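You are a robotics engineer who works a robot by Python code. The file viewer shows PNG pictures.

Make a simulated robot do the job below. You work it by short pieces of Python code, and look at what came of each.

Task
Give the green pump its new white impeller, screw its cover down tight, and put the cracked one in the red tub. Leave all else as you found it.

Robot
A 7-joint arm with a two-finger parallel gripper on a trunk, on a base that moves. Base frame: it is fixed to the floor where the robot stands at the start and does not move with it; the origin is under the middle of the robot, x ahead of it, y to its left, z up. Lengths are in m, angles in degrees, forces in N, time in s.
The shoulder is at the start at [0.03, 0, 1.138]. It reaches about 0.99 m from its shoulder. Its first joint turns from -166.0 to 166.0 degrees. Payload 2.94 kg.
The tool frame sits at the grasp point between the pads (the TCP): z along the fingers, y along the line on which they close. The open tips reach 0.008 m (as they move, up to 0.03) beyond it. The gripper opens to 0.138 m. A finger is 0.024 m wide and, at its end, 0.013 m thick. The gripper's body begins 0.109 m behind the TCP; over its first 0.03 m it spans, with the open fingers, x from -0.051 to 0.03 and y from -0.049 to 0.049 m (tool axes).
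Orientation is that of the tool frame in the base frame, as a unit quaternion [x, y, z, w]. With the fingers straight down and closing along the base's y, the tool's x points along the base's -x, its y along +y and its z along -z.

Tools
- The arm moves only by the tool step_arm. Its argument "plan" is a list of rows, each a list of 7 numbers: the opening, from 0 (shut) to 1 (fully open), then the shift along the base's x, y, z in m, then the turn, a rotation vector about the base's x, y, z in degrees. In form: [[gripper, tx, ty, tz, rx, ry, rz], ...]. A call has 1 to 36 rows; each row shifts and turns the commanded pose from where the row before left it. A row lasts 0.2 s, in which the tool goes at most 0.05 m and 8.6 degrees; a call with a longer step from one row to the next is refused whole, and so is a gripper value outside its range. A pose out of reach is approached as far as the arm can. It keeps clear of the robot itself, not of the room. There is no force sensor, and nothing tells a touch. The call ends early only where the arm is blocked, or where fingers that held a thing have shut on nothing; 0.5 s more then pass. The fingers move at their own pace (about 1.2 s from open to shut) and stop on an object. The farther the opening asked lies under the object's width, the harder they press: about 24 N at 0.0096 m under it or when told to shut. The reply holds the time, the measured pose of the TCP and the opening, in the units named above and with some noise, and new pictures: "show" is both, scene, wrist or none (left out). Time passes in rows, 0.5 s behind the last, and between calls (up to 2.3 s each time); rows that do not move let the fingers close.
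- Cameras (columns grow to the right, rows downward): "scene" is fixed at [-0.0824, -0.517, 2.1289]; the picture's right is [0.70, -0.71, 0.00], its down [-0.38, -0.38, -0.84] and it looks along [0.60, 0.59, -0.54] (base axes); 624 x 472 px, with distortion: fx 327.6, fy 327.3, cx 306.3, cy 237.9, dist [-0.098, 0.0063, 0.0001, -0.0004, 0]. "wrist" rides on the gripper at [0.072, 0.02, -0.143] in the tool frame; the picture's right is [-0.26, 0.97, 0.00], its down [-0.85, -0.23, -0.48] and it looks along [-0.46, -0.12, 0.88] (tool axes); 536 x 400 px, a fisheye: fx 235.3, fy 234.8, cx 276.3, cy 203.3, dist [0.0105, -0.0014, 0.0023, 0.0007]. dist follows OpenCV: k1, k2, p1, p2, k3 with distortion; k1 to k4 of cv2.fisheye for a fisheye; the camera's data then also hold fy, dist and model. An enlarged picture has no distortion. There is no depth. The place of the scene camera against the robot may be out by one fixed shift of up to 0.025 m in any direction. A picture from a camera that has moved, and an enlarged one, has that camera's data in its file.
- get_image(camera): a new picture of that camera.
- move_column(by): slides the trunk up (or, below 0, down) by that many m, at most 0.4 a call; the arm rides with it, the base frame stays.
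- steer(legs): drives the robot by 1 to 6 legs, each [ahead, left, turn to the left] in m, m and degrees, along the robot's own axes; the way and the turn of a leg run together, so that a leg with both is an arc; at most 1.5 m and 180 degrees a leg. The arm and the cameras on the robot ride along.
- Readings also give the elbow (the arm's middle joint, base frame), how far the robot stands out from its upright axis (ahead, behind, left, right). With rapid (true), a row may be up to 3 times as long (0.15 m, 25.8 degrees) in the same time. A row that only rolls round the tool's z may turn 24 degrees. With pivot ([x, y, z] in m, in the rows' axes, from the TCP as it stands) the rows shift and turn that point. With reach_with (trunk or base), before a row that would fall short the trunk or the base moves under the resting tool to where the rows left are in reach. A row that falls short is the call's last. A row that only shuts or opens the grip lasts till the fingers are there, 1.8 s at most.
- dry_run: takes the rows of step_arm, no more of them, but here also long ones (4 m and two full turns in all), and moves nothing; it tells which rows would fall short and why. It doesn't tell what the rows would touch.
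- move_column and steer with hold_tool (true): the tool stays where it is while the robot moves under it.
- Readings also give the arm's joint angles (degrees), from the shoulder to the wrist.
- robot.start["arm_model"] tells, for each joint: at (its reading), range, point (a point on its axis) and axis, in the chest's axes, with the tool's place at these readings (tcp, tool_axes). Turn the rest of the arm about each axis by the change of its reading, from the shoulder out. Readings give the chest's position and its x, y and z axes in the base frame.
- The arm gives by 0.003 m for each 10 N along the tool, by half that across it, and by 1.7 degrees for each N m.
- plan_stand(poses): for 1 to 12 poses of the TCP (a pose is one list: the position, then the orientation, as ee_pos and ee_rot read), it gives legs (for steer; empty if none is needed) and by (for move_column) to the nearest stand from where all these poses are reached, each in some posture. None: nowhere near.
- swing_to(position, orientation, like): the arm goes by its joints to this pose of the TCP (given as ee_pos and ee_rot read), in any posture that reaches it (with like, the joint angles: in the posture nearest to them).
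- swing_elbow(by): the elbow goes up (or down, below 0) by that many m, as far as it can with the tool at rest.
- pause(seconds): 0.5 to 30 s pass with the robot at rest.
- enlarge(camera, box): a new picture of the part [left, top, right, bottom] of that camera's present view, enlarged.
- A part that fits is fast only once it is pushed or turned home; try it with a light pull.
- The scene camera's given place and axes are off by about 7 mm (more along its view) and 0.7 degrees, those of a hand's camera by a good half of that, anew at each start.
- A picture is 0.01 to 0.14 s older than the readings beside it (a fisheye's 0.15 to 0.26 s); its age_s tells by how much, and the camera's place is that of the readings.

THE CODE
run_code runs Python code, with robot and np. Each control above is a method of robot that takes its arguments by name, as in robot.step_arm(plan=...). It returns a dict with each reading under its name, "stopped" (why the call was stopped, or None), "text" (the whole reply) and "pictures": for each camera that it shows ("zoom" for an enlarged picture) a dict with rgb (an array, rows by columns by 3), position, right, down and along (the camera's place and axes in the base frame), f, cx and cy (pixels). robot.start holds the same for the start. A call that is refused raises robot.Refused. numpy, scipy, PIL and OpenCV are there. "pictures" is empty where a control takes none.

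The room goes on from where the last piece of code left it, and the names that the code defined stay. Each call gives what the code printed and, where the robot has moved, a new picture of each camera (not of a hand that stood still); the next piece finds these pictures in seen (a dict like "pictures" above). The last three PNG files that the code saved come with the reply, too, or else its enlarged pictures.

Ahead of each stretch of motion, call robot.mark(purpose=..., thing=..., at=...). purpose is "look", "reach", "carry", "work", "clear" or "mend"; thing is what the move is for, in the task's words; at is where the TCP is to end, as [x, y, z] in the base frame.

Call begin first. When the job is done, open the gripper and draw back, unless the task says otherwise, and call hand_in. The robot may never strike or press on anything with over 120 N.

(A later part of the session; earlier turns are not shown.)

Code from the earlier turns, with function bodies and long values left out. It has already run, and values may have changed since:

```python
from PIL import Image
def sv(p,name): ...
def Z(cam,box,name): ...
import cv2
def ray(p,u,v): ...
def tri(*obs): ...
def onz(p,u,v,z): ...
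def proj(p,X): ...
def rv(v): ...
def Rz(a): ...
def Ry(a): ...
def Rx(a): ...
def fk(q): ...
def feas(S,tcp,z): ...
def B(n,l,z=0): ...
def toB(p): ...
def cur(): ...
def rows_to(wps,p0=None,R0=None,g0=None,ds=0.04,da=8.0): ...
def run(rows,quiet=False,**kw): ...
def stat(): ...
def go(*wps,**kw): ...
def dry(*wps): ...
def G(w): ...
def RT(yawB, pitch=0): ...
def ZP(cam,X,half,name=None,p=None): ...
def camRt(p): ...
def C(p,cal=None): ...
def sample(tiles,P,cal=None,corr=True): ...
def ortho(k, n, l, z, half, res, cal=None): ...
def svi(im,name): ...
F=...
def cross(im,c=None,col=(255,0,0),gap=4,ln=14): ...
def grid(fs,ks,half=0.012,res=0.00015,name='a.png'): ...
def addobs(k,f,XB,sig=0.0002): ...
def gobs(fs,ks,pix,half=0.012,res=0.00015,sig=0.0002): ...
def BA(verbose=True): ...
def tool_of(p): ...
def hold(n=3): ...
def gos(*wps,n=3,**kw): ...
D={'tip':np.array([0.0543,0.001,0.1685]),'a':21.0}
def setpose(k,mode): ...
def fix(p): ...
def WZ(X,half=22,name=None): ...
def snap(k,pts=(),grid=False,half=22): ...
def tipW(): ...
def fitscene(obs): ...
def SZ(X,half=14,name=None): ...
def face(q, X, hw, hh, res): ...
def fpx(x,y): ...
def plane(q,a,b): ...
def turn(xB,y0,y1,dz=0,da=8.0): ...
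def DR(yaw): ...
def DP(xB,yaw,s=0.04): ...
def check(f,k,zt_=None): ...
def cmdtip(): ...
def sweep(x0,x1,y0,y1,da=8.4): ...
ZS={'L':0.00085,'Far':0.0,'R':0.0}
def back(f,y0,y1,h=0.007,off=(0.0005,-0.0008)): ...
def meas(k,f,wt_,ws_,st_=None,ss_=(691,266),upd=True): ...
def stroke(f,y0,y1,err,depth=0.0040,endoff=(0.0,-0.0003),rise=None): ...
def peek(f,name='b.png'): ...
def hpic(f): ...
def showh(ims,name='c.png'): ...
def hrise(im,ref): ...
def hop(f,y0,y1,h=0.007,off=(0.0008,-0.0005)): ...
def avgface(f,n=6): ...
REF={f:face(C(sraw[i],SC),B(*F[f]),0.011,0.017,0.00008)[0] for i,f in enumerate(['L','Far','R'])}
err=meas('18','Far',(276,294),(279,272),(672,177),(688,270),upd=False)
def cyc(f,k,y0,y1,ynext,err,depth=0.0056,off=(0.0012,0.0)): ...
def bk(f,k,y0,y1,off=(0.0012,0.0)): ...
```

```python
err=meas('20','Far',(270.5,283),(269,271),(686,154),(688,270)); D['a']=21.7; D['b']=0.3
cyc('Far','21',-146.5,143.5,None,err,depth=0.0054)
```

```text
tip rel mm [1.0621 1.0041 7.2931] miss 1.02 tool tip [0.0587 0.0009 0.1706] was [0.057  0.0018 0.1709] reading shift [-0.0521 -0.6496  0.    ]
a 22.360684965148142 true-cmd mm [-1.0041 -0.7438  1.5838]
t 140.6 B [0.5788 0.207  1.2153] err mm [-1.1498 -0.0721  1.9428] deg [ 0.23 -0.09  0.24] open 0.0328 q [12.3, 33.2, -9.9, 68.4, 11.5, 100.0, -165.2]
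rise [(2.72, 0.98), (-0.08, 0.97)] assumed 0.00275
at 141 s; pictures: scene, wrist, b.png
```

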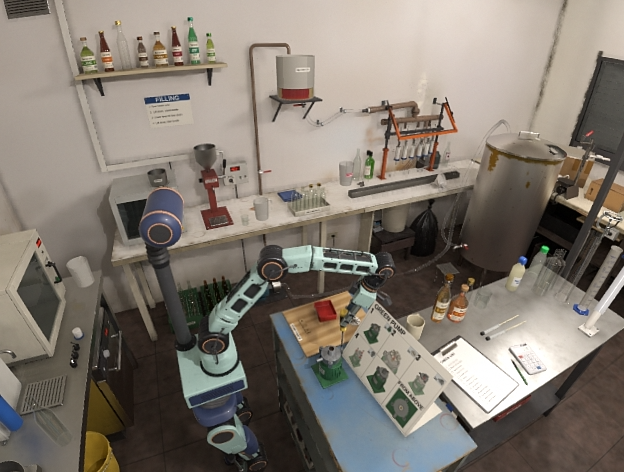

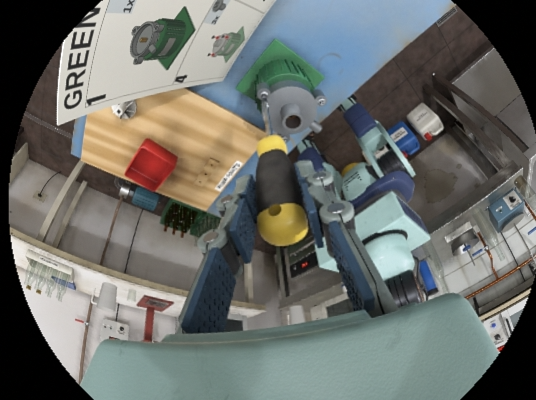

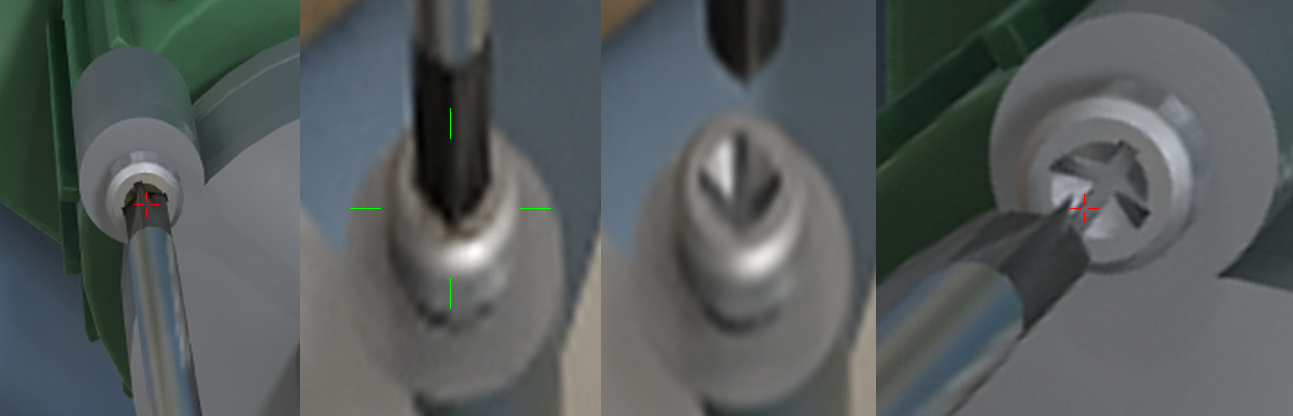

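```python
ZS['Far']=0.00285
D['ref']=np.array([0.0585,0.0011,0.1706])
def stroke(f,y0,y1,err,depth=0.0054,endoff=(0.0005,-0.0002),rise=None):
    top=F[f]+[0,0,ZS[f]]; e=-np.array([err[0],err[1],0]); dz=(y1-y0)/360*0.001 if rise is None else rise
    bl=D['tip']-D['ref']; n=int(np.ceil(abs(y1-y0)/8.4)); W=[]
    def bias(y,s):
        b=toB(DR(y)@bl)*s; b[2]=0; return b
    run(rows_to([DP(top+e+[0,0,0.002],y0),DP(top+e+[0,0,-0.0035],y0,0.0028),DP(top+e+bias(y0,0.5)+[0,0,-depth],y0)]),quiet=True)
    for i in range(1,n+1):
        y=y0+(y1-y0)*i/n; s=min(1,abs(y-y0)/90)
        W.append(DP(top+e*(1-s)+np.array([*endoff,0])*s+bias(y,min(1,0.5+s))+[0,0,-depth+dz*i/n],y))
    r=run(rows_to(W,da=8.55)); ZS[f]+=dz; return r
bk('Far','22',143.5,-126.5)
```

```text
t 148.6 B [0.5791 0.2209 1.2261] err mm [0.1428 1.1417 1.2428] deg [-0.19 -0.11  0.3 ] open 0.0328 q [-13.3, 25.4, -22.9, 80.3, -9.4, 86.7, 119.5]
tip-screw mm [1.4896 0.6742 7.2446] px tip [276.57   284.9855] screw [270.7441 273.6193]
at 149 s; pictures: scene, wrist, a.png
```

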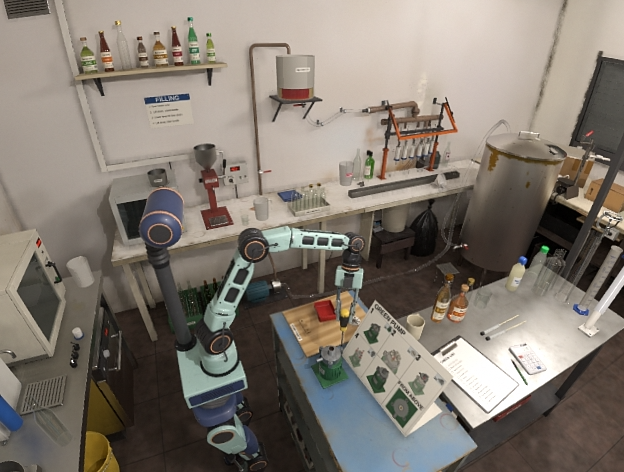

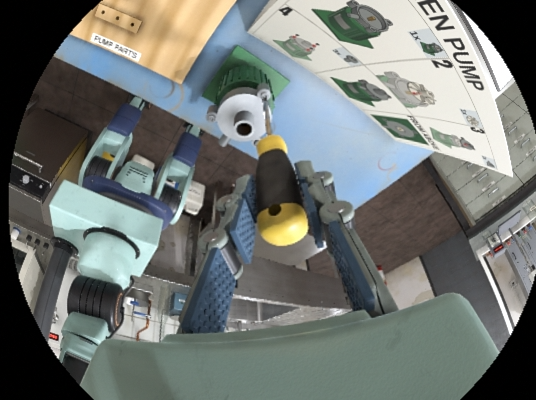

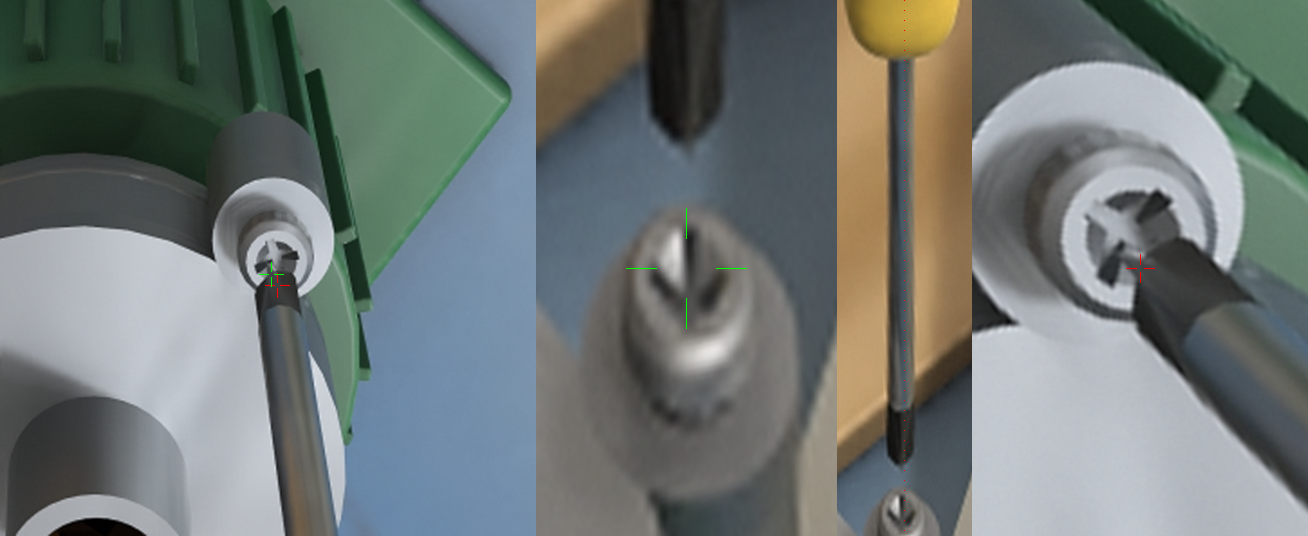

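```python
err=meas('22','Far',(276,272),(277,260),(686,142),(688,270))
cyc('Far','23',-126.5,123.5,None,err,depth=0.0052)
```

```text
tip rel mm [0.9567 1.6215 7.8835] miss 0.13 tool tip [0.0603 0.0013 0.1692] was [0.0587 0.0009 0.1706] reading shift [-2.0567 -0.4295  0.    ]
a 22.391199298725258 true-cmd mm [-1.7761  0.2542  1.246 ]
t 156.0 B [0.5792 0.2039 1.2163] err mm [-0.4276  0.3725  2.6775] deg [0.18 0.33 0.3 ] open 0.0328 q [12.7, 31.4, -14.7, 71.8, 18.9, 97.6, -150.8]
rise [(3.36, 0.97), (-0.08, 0.97)] assumed 0.0035444444444444447
at 157 s; pictures: scene, wrist, b.png
```

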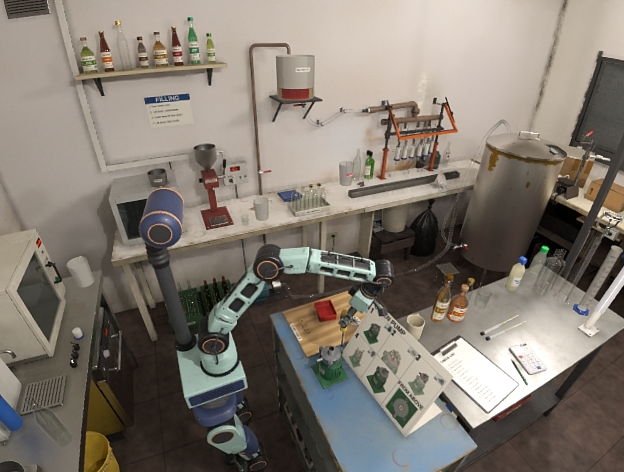

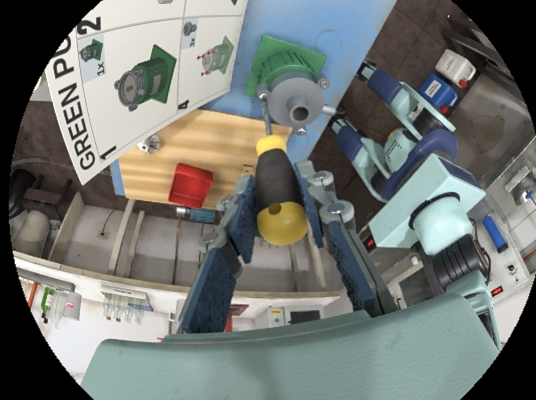

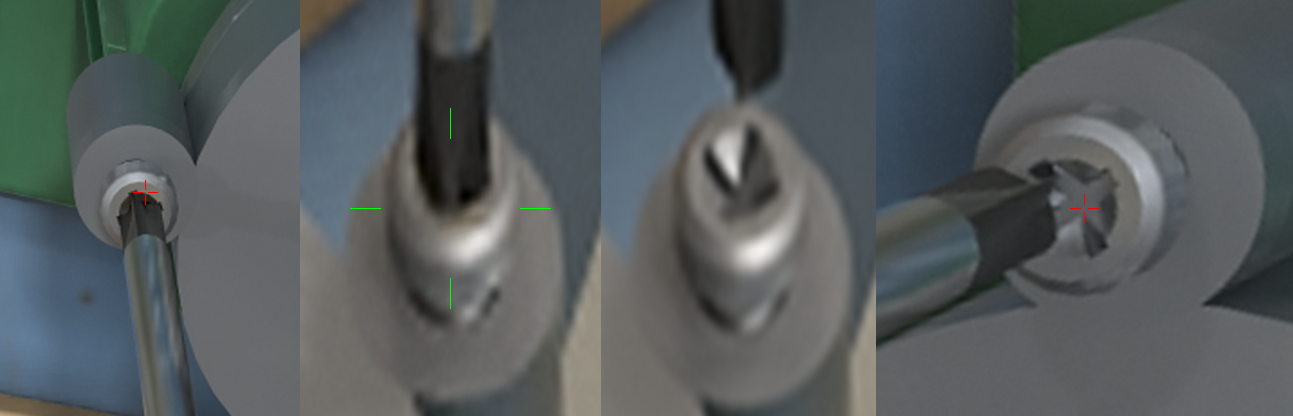

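```python
def hrise(im,ref):
    def prof(i,x0,x1): return cv2.GaussianBlur(cv2.cvtColor(i,cv2.COLOR_RGB2GRAY).astype('f4'),(0,0),1.5)[:,x0:x1]
    out=[]
    for y0,y1,x0,x1,up in [(275,340,100,180,130),(375,415,90,170,20)]:
        m=cv2.matchTemplate(prof(im,x0,x1)[y0-up:y1+9],prof(ref,x0,x1)[y0:y1],cv2.TM_CCOEFF_NORMED)[:,0]; i=m.argmax(); out.append((round(float(up-i)*0.08,2),round(float(m[i]),2)))
    return out
def cyc(f,k,y0,y1,ynext,err,depth=0.0052):
    r=stroke(f,y0,y1,err,depth=depth); pk=peek(f)
    c=cmdtip(); r=gos(DP([c[0],c[1],F[f][2]+ZS[f]+0.007],y1,0.0065),n=0,quiet=True)
    im=avgface(f,3); h=hrise(im,REF[f]); print('rise',h,'assumed',ZS[f])
    snap(k,pts=[B(*F[f])],half=16)
    o=cross(ortho(k,F[f][0],F[f][1],F[f][2]+ZS[f],0.0125,0.00006))[:416]
    svi(cv2.resize(np.hstack([pk,im[:416],o]),None,fx=0.75,fy=0.75,interpolation=cv2.INTER_AREA),'b.png')
    if ynext is not None and abs((h[0][0]-h[1][0])*1e-3-ZS[f])<0.00028: bk(f,k+'b',y1,ynext)
bk('Far','24',123.5,-146.5)
```

```text
t 163.9 B [0.5816 0.2178 1.2262] err mm [ 0.1858 -0.3469  1.3775] deg [-0.18 -0.05  0.19] open 0.0328 q [-10.9, 31.2, -25.8, 72.4, -2.8, 94.8, 133.5]
tip-screw mm [ 1.8706 -0.7581  7.3783] px tip [285.2555 282.94  ] screw [272.7693 270.5307]
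at 164 s; pictures: scene, wrist, a.png
```

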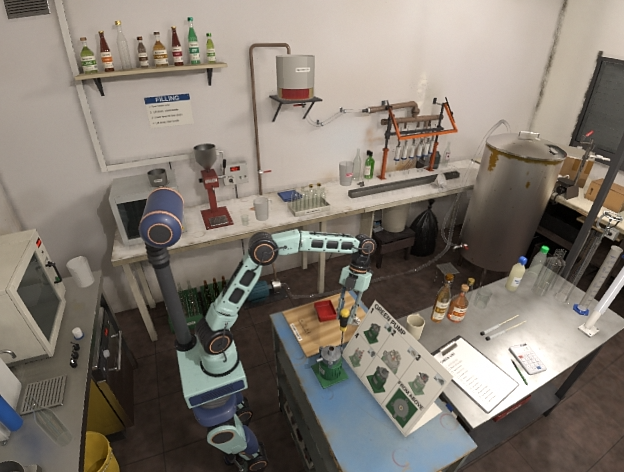

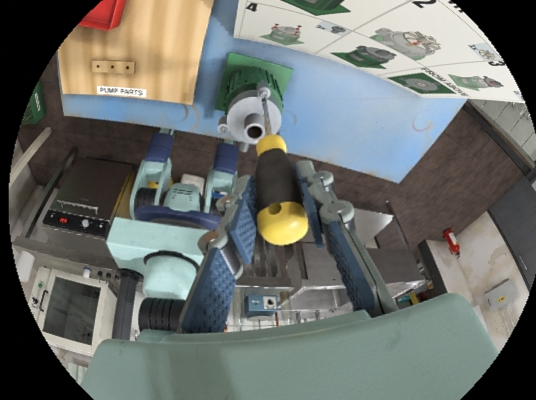

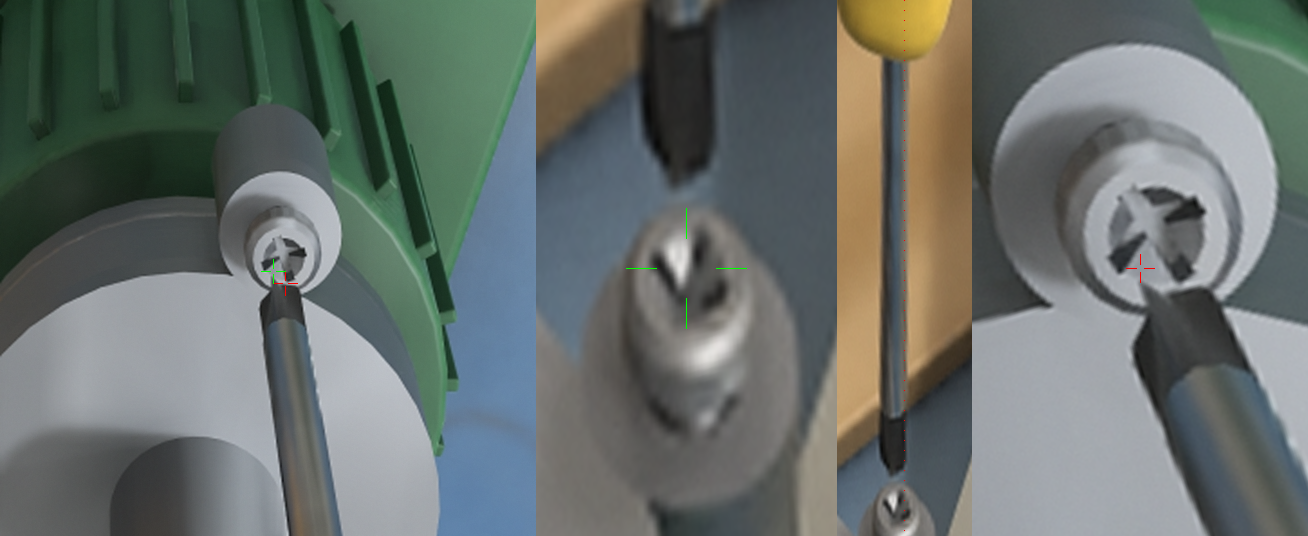

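```python
err=meas('24','Far',(280,284),(284,258),(679,181),(688,271))
cyc('Far','25',-146.5,143.5,-126.5,err)
```

```text
tip rel mm [-0.6206  0.712   6.9625] miss 0.39 tool tip [0.0604 0.0007 0.1696] was [0.0603 0.0013 0.1692] reading shift [-2.1221  1.0228  0.    ]
a 22.371888602397608 true-cmd mm [-1.4522  0.2624  1.3763]
t 172.3 B [0.5817 0.2073 1.2166] err mm [-0.2785  1.0407  1.7552] deg [0.11 0.63 0.16] open 0.0328 q [11.7, 34.7, -11.2, 65.9, 12.1, 102.2, -165.4]
rise [(3.76, 0.97), (-0.08, 0.96)] assumed 0.004350000000000001
at 173 s; pictures: scene, wrist, b.png
```

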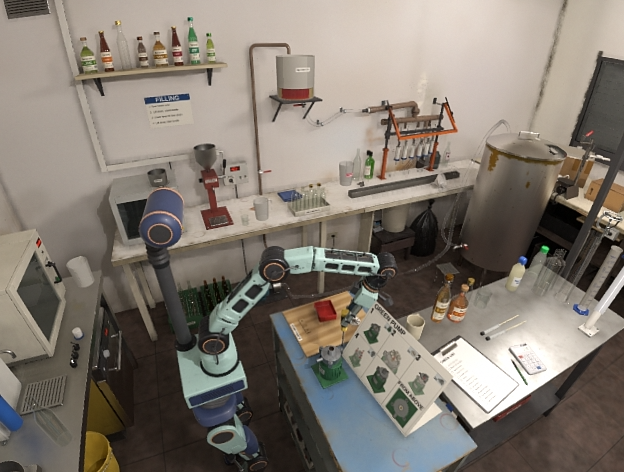

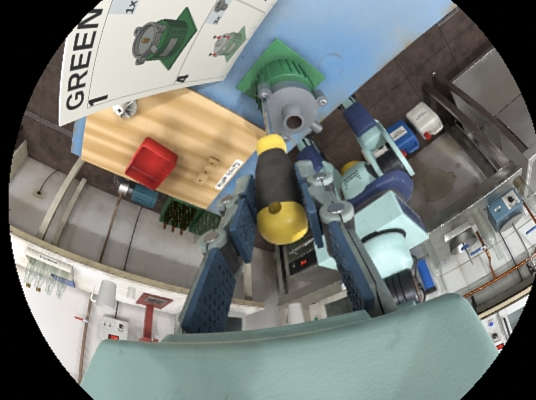

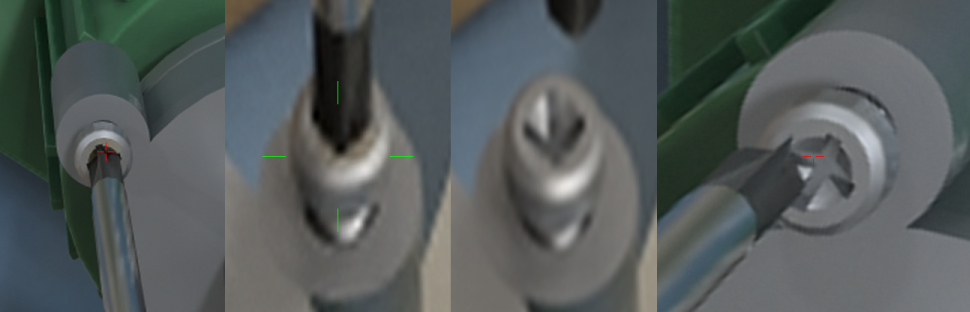

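```python
ZS['Far']=0.0039
def hov(f,k):
    check(f,k,F[f][2]+ZS[f])
    a=np.array(Image.open('a.png')); o=cross(ortho(k,F[f][0],F[f][1],F[f][2]+ZS[f],0.0161,0.00006))[:536,100:436]
    svi(np.hstack([a,o]),'a.png')
r=hop('R',143.5,-183,off=(0.0012,-0.0003)); hov('R','26')
```

```text
t 181.9 B [0.5141 0.1712 1.2225] err mm [ 0.0821 -0.532  -0.3685] deg [0.02 0.08 0.25] open 0.0328 q [3.2, 25.8, -20.9, 80.4, 1.4, 96.6, 159.1]
tip-screw mm [ 1.2149 -0.8278  6.6438] px tip [281.2087 283.2238] screw [275.5755 271.9623]
at 182 s; pictures: scene, wrist, a.png
```

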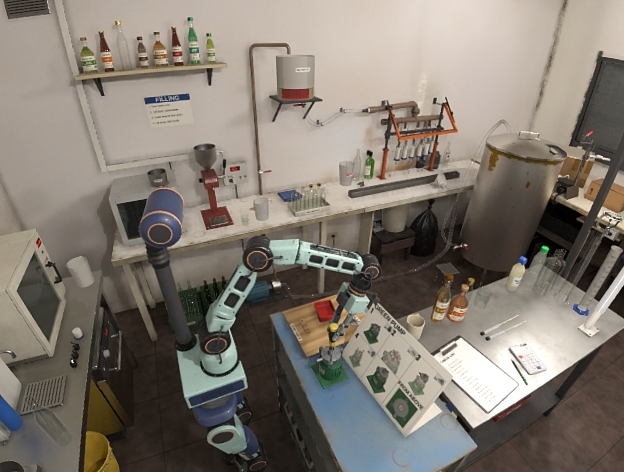

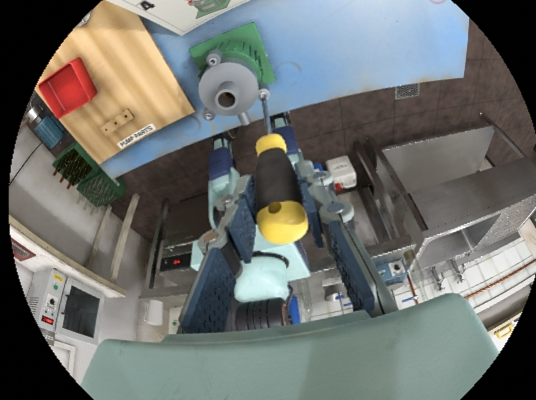

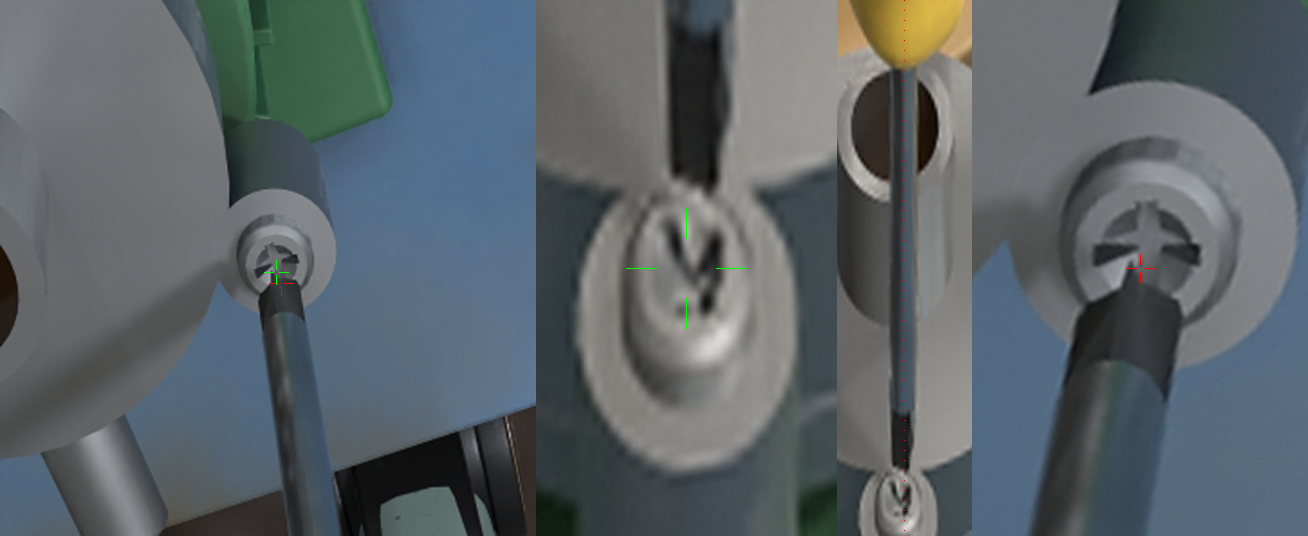

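```python
err=meas('26','R',(278,277),(277,265),(698,192),(688,267))
robot.mark(purpose='work',thing='unscrew the third cover screw',at=DP(F['R'],123)[0].tolist())
cyc('R','27',-183,123.5,-146.5,err)
```

```text
tip rel mm [ 0.8504 -0.0967  5.5371] miss 0.05 tool tip [0.0613 0.0005 0.1705] was [0.0604 0.0007 0.1696] reading shift [-0.8444  0.5172  0.    ]
a 22.535070578888124 true-cmd mm [-0.832  -0.0086 -0.3569]
t 191.9 B [0.5098 0.1628 1.212 ] err mm [-1.136   0.1903 -0.6017] deg [0.58 0.   0.4 ] open 0.0323 q [-104.1, -55.9, -89.3, 83.9, -34.5, 102.7, -111.2]
rise [(0.8, 0.99), (0.0, 0.99)] assumed 0.0008513888888888888
t 200.0 B [0.5132 0.1764 1.2241] err mm [ 0.1586 -0.7834  0.2983] deg [-0.03  0.18  0.39] open 0.0323 q [-16.7, 22.3, -36.4, 88.3, -4.7, 87.7, 127.9]
tip-screw mm [ 1.1639 -1.0391  6.3278] px tip [287.2975 287.6408] screw [275.0053 272.9032]
at 200 s; pictures: scene, wrist, b.png, a.png
```

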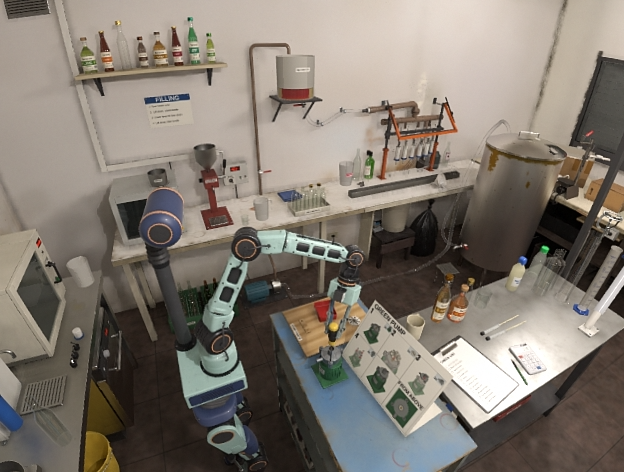

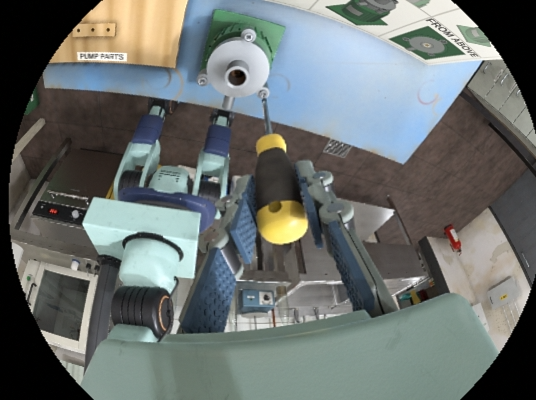

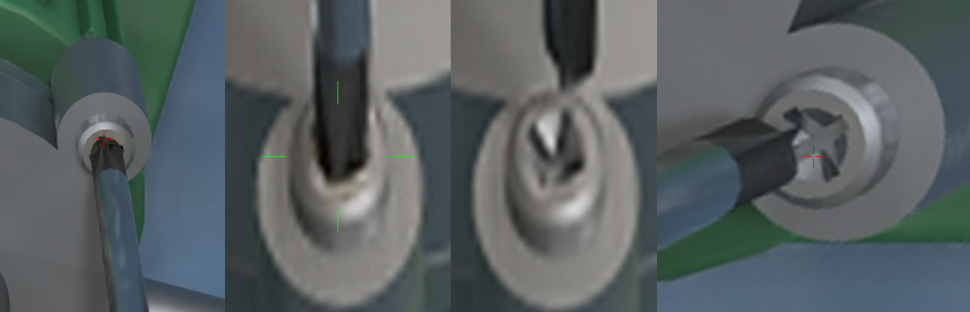

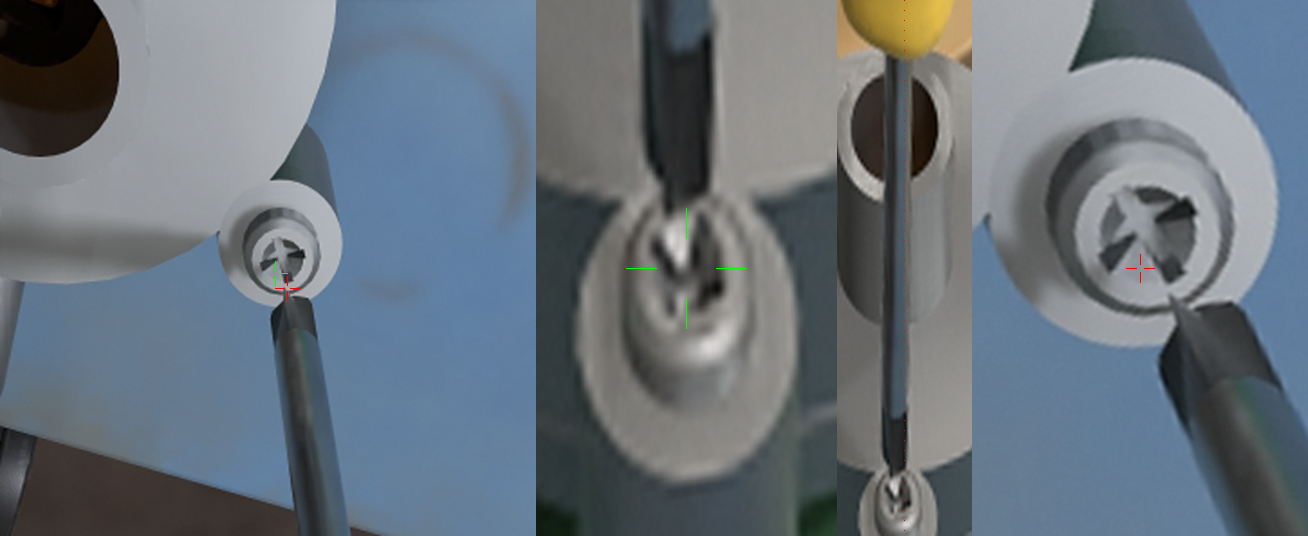

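```python
err=meas('27b','R',(291,297),(283,259),(679,205),(688,267))
cyc('R','28',-146.5,143.5,-126.5,err,depth=0.005)
```

```text
tip rel mm [-1.5837 -1.1832  7.4817] miss 0.07 tool tip [0.0601 0.0007 0.1697] was [0.0613 0.0005 0.1705] reading shift [-2.172   0.5243  0.    ]
a 22.238781284469642 true-cmd mm [-2.2003 -0.5168  0.3305]
t 208.9 B [0.5124 0.1664 1.2149] err mm [-0.5683  0.2628  2.3968] deg [0.12 0.3  0.78] open 0.032 q [-110.4, -54.5, -92.5, 80.9, -37.2, 107.9, -129.2]
rise [(1.76, 0.99), (0.0, 0.99)] assumed 0.0016569444444444444
t 216.9 B [0.5113 0.1796 1.2236] err mm [ 0.7403 -0.11    0.0968] deg [-0.12  0.35  0.53] open 0.032 q [-18.2, 16.2, -31.8, 95.1, -12.1, 80.6, 115.9]
tip-screw mm [ 1.0968 -0.627   6.1553] px tip [282.0129 296.8597] screw [271.0272 280.3443]
at 217 s; pictures: scene, wrist, b.png, a.png
```

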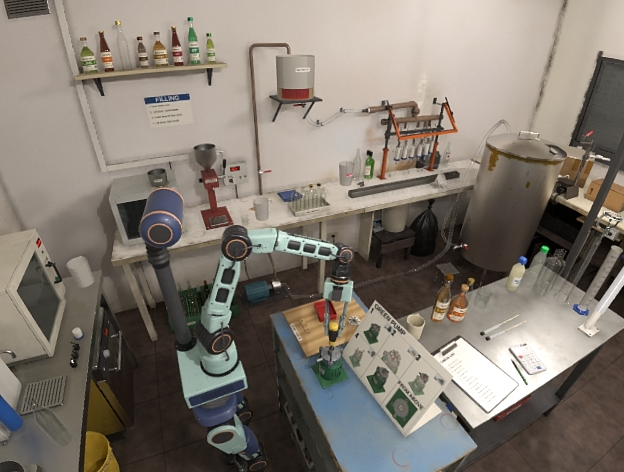

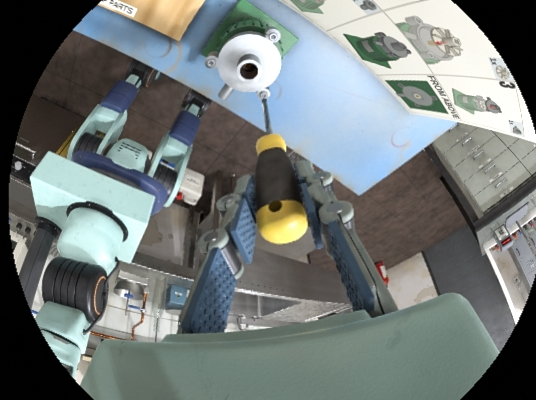

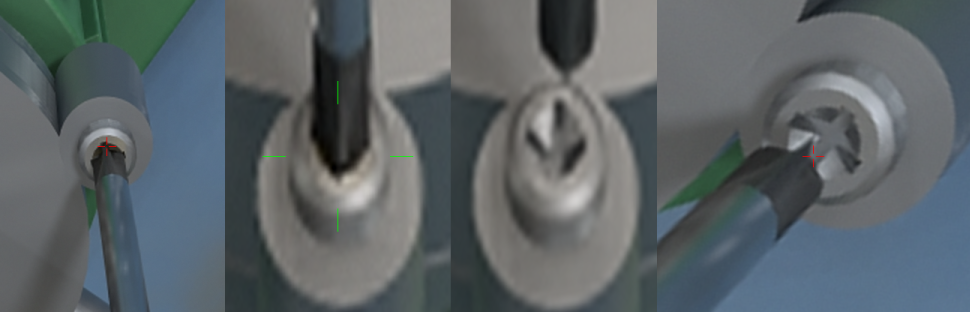

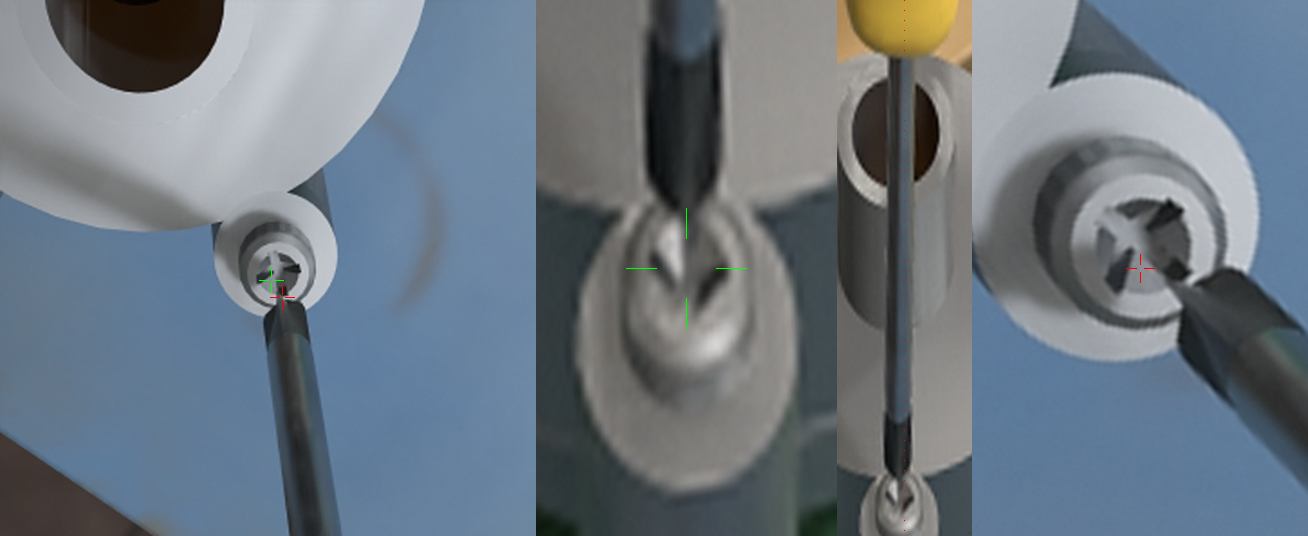

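```python
err=meas('28b','R',(283,299),(278,272),(683,214),(688,267))
cyc('R','29',-126.5,123.5,-146.5,err,depth=0.005)
WZ(cur()[0],50,'c.png');
```

```text
tip rel mm [-0.8123 -0.8625  5.7967] miss 0.29 tool tip [0.0597 0.0006 0.1703] was [0.0601 0.0007 0.1697] reading shift [-1.5187  0.0879  0.    ]
a 22.072033799717794 true-cmd mm [-1.6208 -0.5442  0.1586]
t 224.3 B [0.5102 0.1642 1.2144] err mm [ 0.0719 -0.1317  0.8146] deg [0.44 0.35 0.96] open 0.032 q [-104.4, -51.2, -94.4, 84.1, -30.5, 100.2, -115.0]
rise [(2.32, 0.98), (0.0, 0.98)] assumed 0.002351388888888889
t 232.4 B [0.5131 0.1766 1.226 ] err mm [ 0.2902 -0.6654  1.4146] deg [0.22 0.08 0.69] open 0.032 q [-15.7, 21.8, -35.2, 88.4, -4.8, 87.5, 127.8]
tip-screw mm [ 1.2665 -0.0665  7.4229] px tip [282.0049 288.5354] screw [275.8488 273.3105]
at 232 s; pictures: scene, wrist, b.png, a.png, c.png
```

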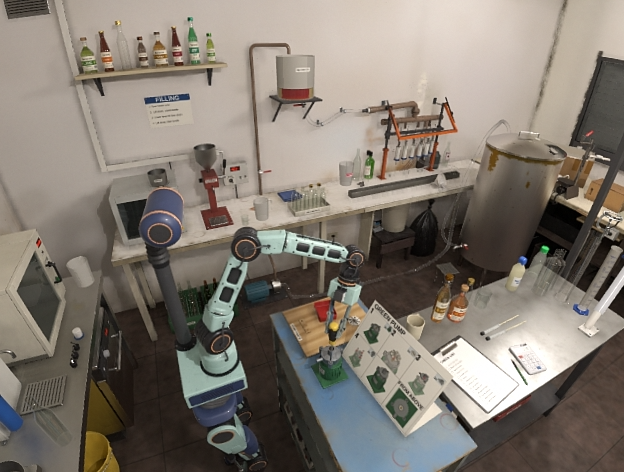

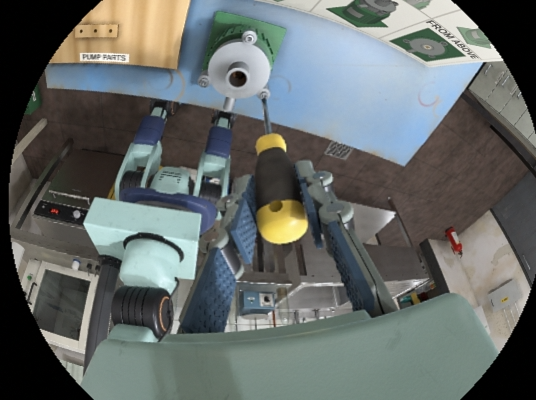

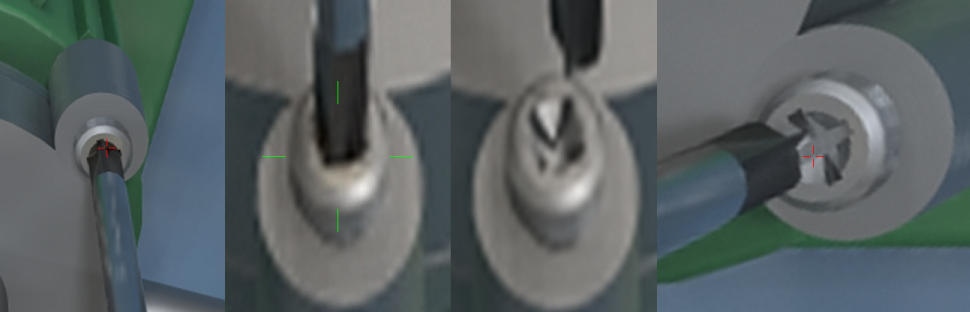

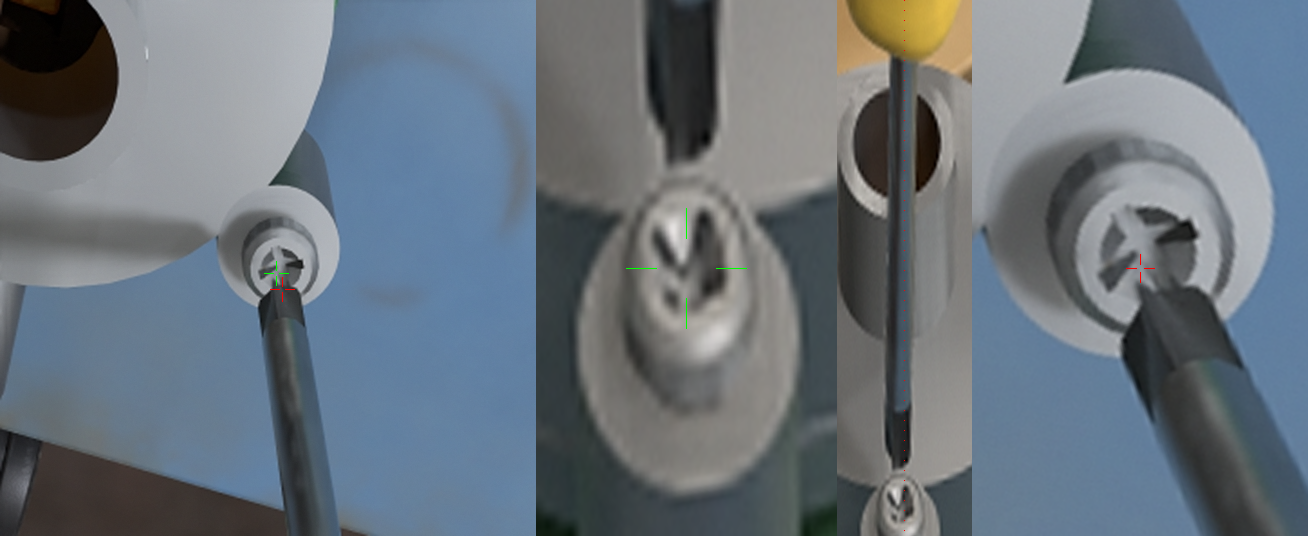

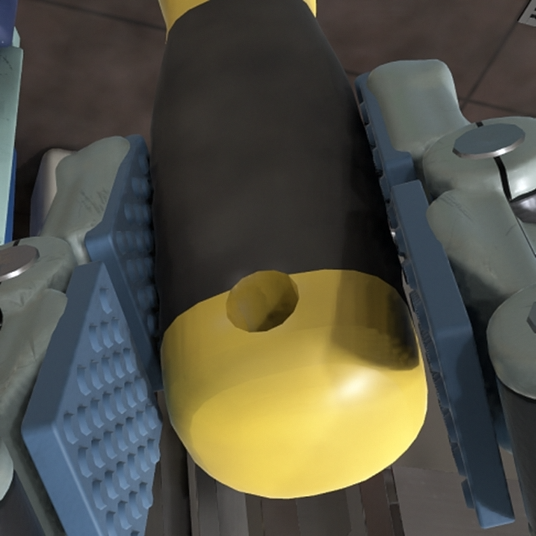

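```python
err=meas('29b','R',(278,284),(281,268),(683,158),(688,267)); D['a']=21.7
cyc('R','30',-147.5,143.5,-126.5,err,depth=0.005)
```

```text
tip rel mm [0.4375 1.1665 6.9627] miss 0.37 tool tip [0.0604 0.     0.1705] was [0.0597 0.0006 0.1703] reading shift [-0.9274  0.4798  0.    ]
a 22.245760877014025 true-cmd mm [-0.8711  0.4159  1.4249]
t 241.2 B [0.5109 0.1684 1.2151] err mm [-0.2655  1.23    0.1952] deg [0.39 0.33 0.5 ] open 0.032 q [-110.3, -51.5, -95.6, 81.3, -34.5, 106.0, -131.2]
rise [(3.2, 0.97), (0.0, 0.98)] assumed 0.003159722222222222
t 249.1 B [0.5107 0.1767 1.2261] err mm [ 0.2221 -1.1113  0.1952] deg [0.08 0.1  0.72] open 0.032 q [-17.9, 15.9, -32.2, 94.9, -11.6, 80.6, 115.1]
tip-screw mm [ 1.4792 -0.9093  6.2032] px tip [286.0708 295.5339] screw [272.1535 280.4808]
at 249 s; pictures: scene, wrist, b.png, a.png
```

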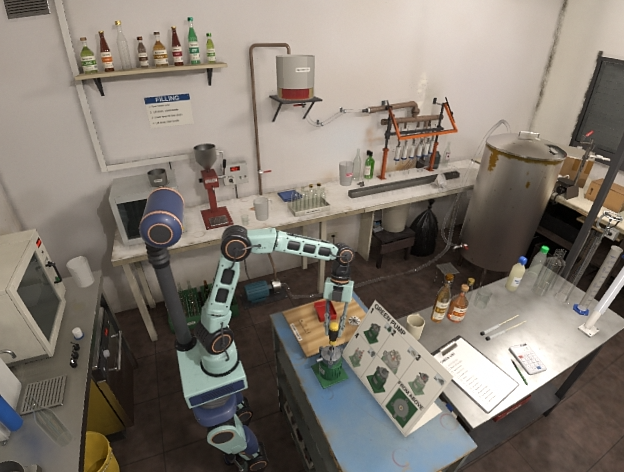

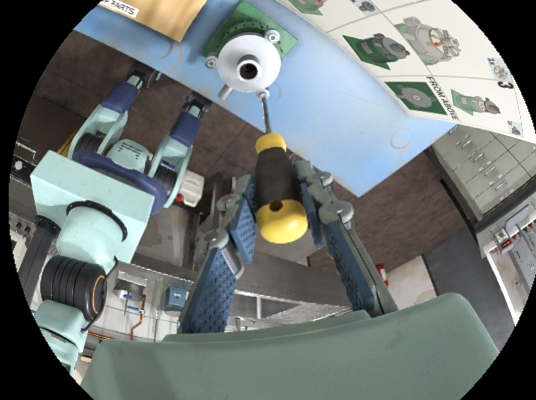

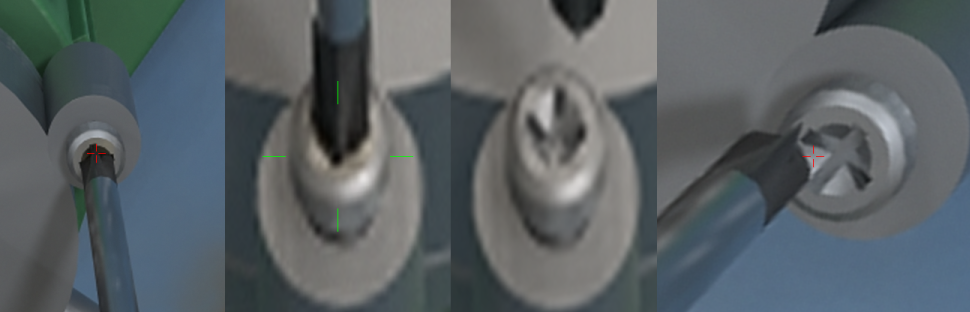

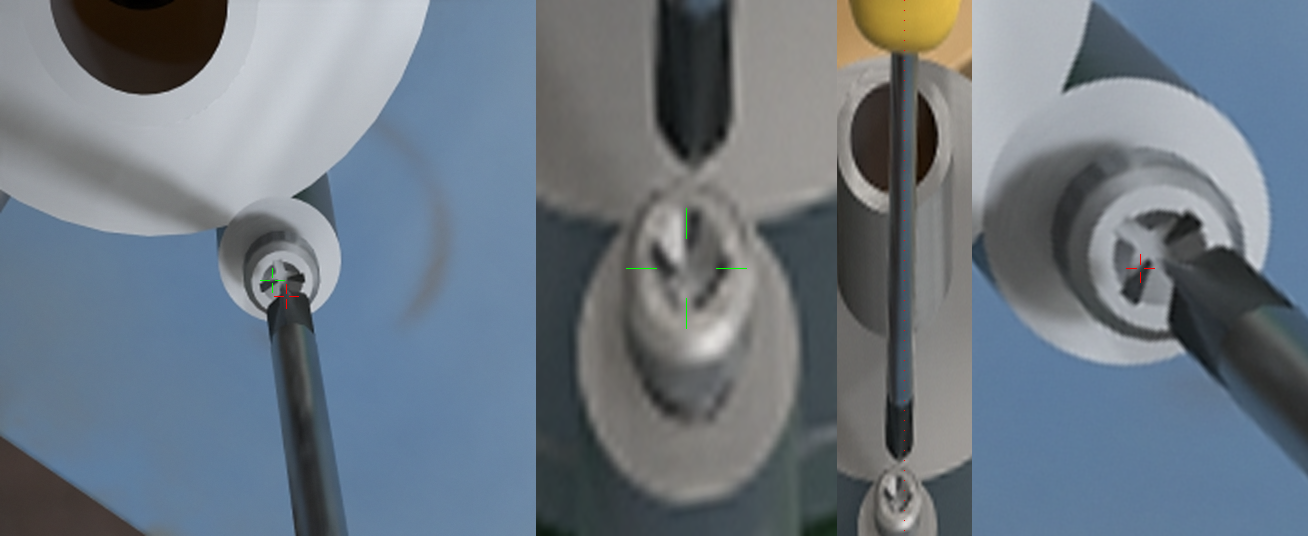

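```python
err=meas('30b','R',(286,292),(282,281),(693,163),(690,265))
cyc('R','31',-126.5,113.5,-66.5,err,depth=0.005)
```

```text
tip rel mm [0.991  0.7679 6.525 ] miss 0.43 tool tip [ 0.0608 -0.      0.17  ] was [0.0604 0.     0.1705] reading shift [-0.7899  1.1525  0.    ]
a 21.90650878606202 true-cmd mm [-0.5165  0.2468  0.2029]
t 256.4 B [0.5078 0.1624 1.2198] err mm [-1.1004 -1.2083  4.5747] deg [0.18 0.05 0.39] open 0.032 q [-100.7, -47.6, -95.8, 86.4, -26.3, 95.4, -108.8]
rise [(3.84, 0.97), (0.0, 0.99)] assumed 0.0038263888888888887
t 262.3 B [0.5033 0.1785 1.2266] err mm [-0.3337 -0.823   0.3747] deg [-0.28 -0.02  0.97] open 0.032 q [-16.9, -3.3, -24.5, 115.1, -23.9, 58.5, 69.2]
tip-screw mm [ 1.691  -1.6334  6.4103] px tip [285.1122 314.1935] screw [271.9074 280.302 ]
at 262 s; pictures: scene, wrist, b.png, a.png
```

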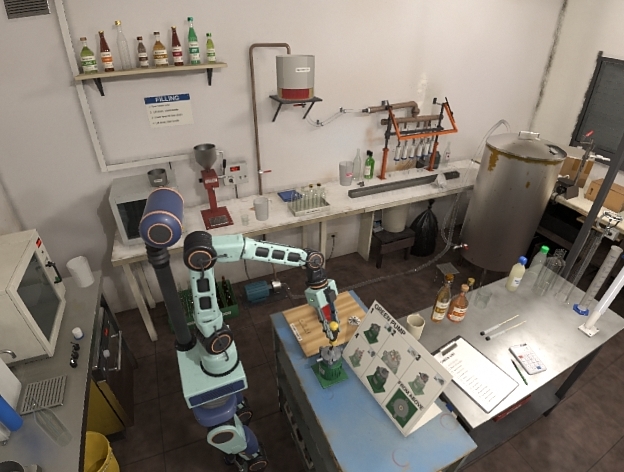

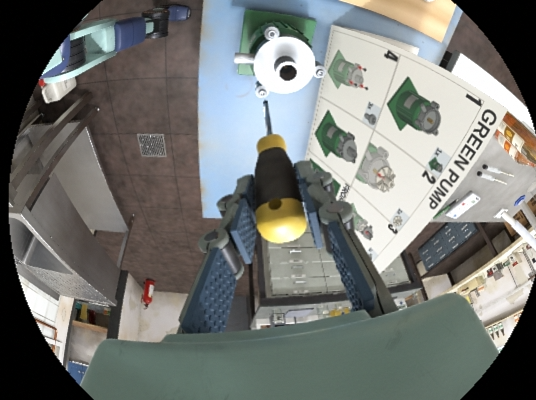

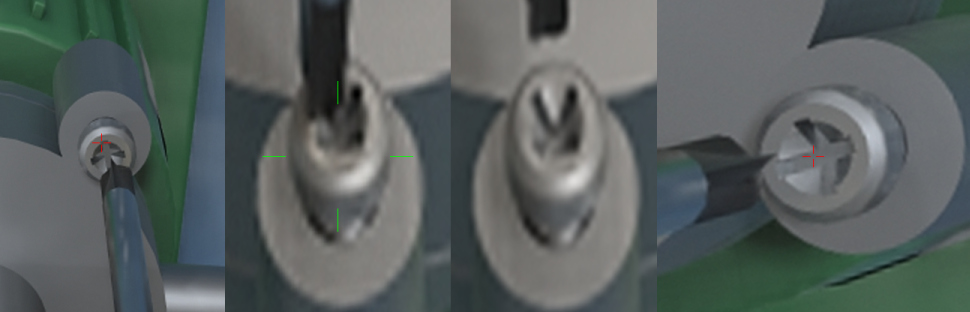

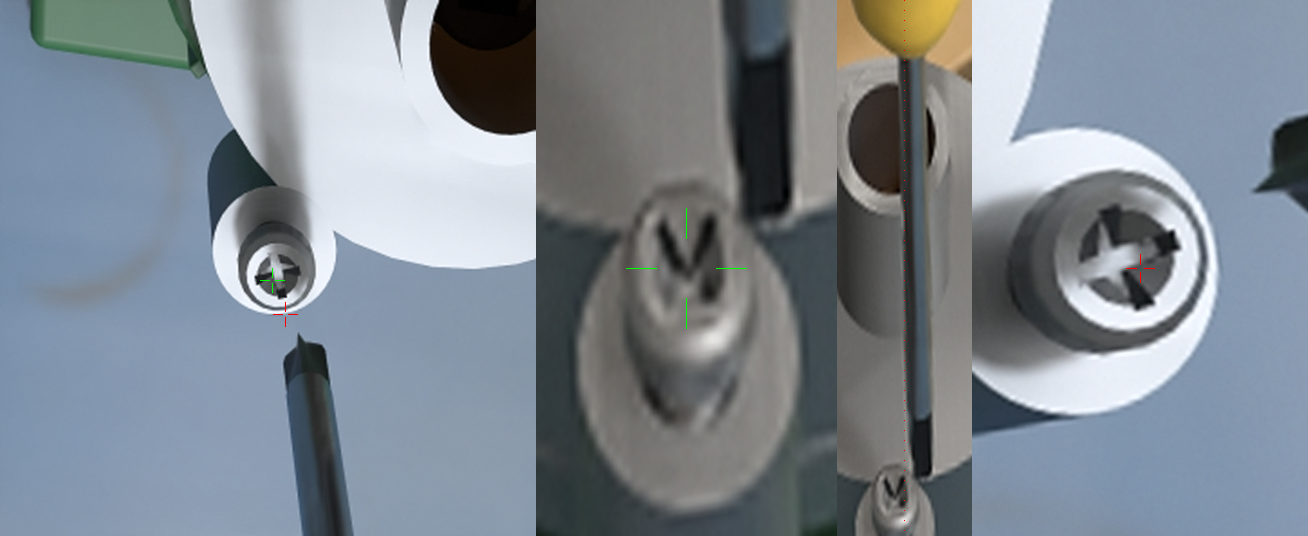

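```python
err=meas('31b','R',(303,339),(277,276),(764,213),(688,265)); D['b']=0.7
D['ref']=D['tip']-[0.0012,0.0003,0]
cyc('R','32',-70,95,None,err,depth=0.005)
```

```text
tip rel mm [ 3.964  -5.0456  7.2517] miss 0.15 tool tip [0.0571 0.0015 0.1706] was [ 0.0608 -0.      0.17  ] reading shift [-0.635  -0.6777  0.    ]
a 20.634264188715925 true-cmd mm [-0.0992 -2.2589  0.4284]
t 267.9 B [0.5037 0.1642 1.217 ] err mm [-0.5999 -0.1529  1.9475] deg [0.21 0.15 1.  ] open 0.032 q [-94.0, -37.1, -101.2, 93.5, -16.1, 83.6, -101.5]
rise [(4.08, 0.97), (0.0, 0.98)] assumed 0.004284722222222222
at 269 s; pictures: scene, wrist, b.png
```

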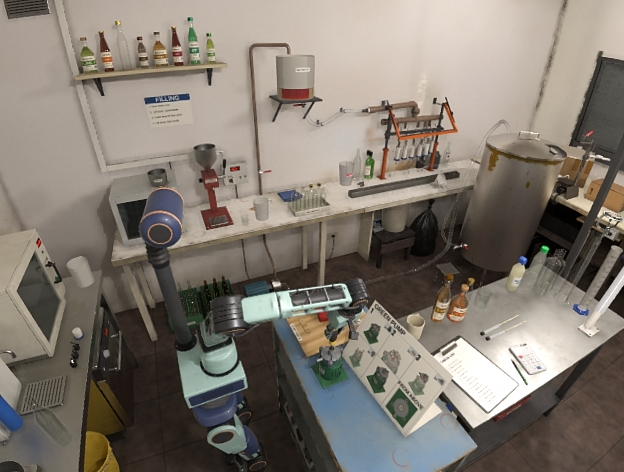

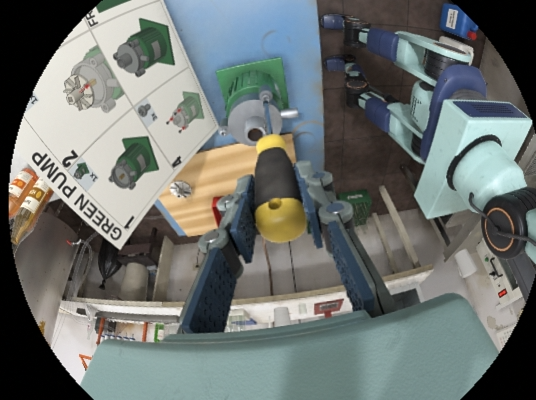

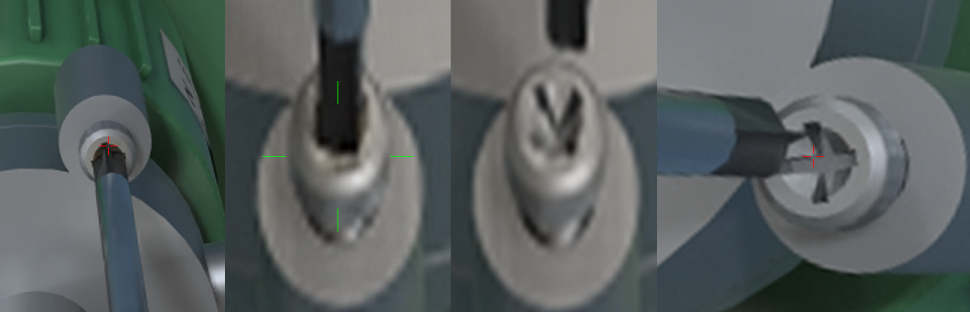

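```python
ZS['R']=0.004
r=hop('L',95,-141,off=(0.0008,0.0)); hov('L','33')
```

```text
t 275.2 B [0.5115 0.2557 1.223 ] err mm [ 1.0044 -0.5929 -0.3309] deg [-0.05  0.02  0.66] open 0.032 q [-21.4, 17.3, -28.4, 92.6, -6.2, 87.0, 134.8]
tip-screw mm [ 1.9839 -0.4095  6.6727] px tip [283.4001 285.6422] screw [272.8817 277.1146]
at 275 s; pictures: scene, wrist, a.png
```

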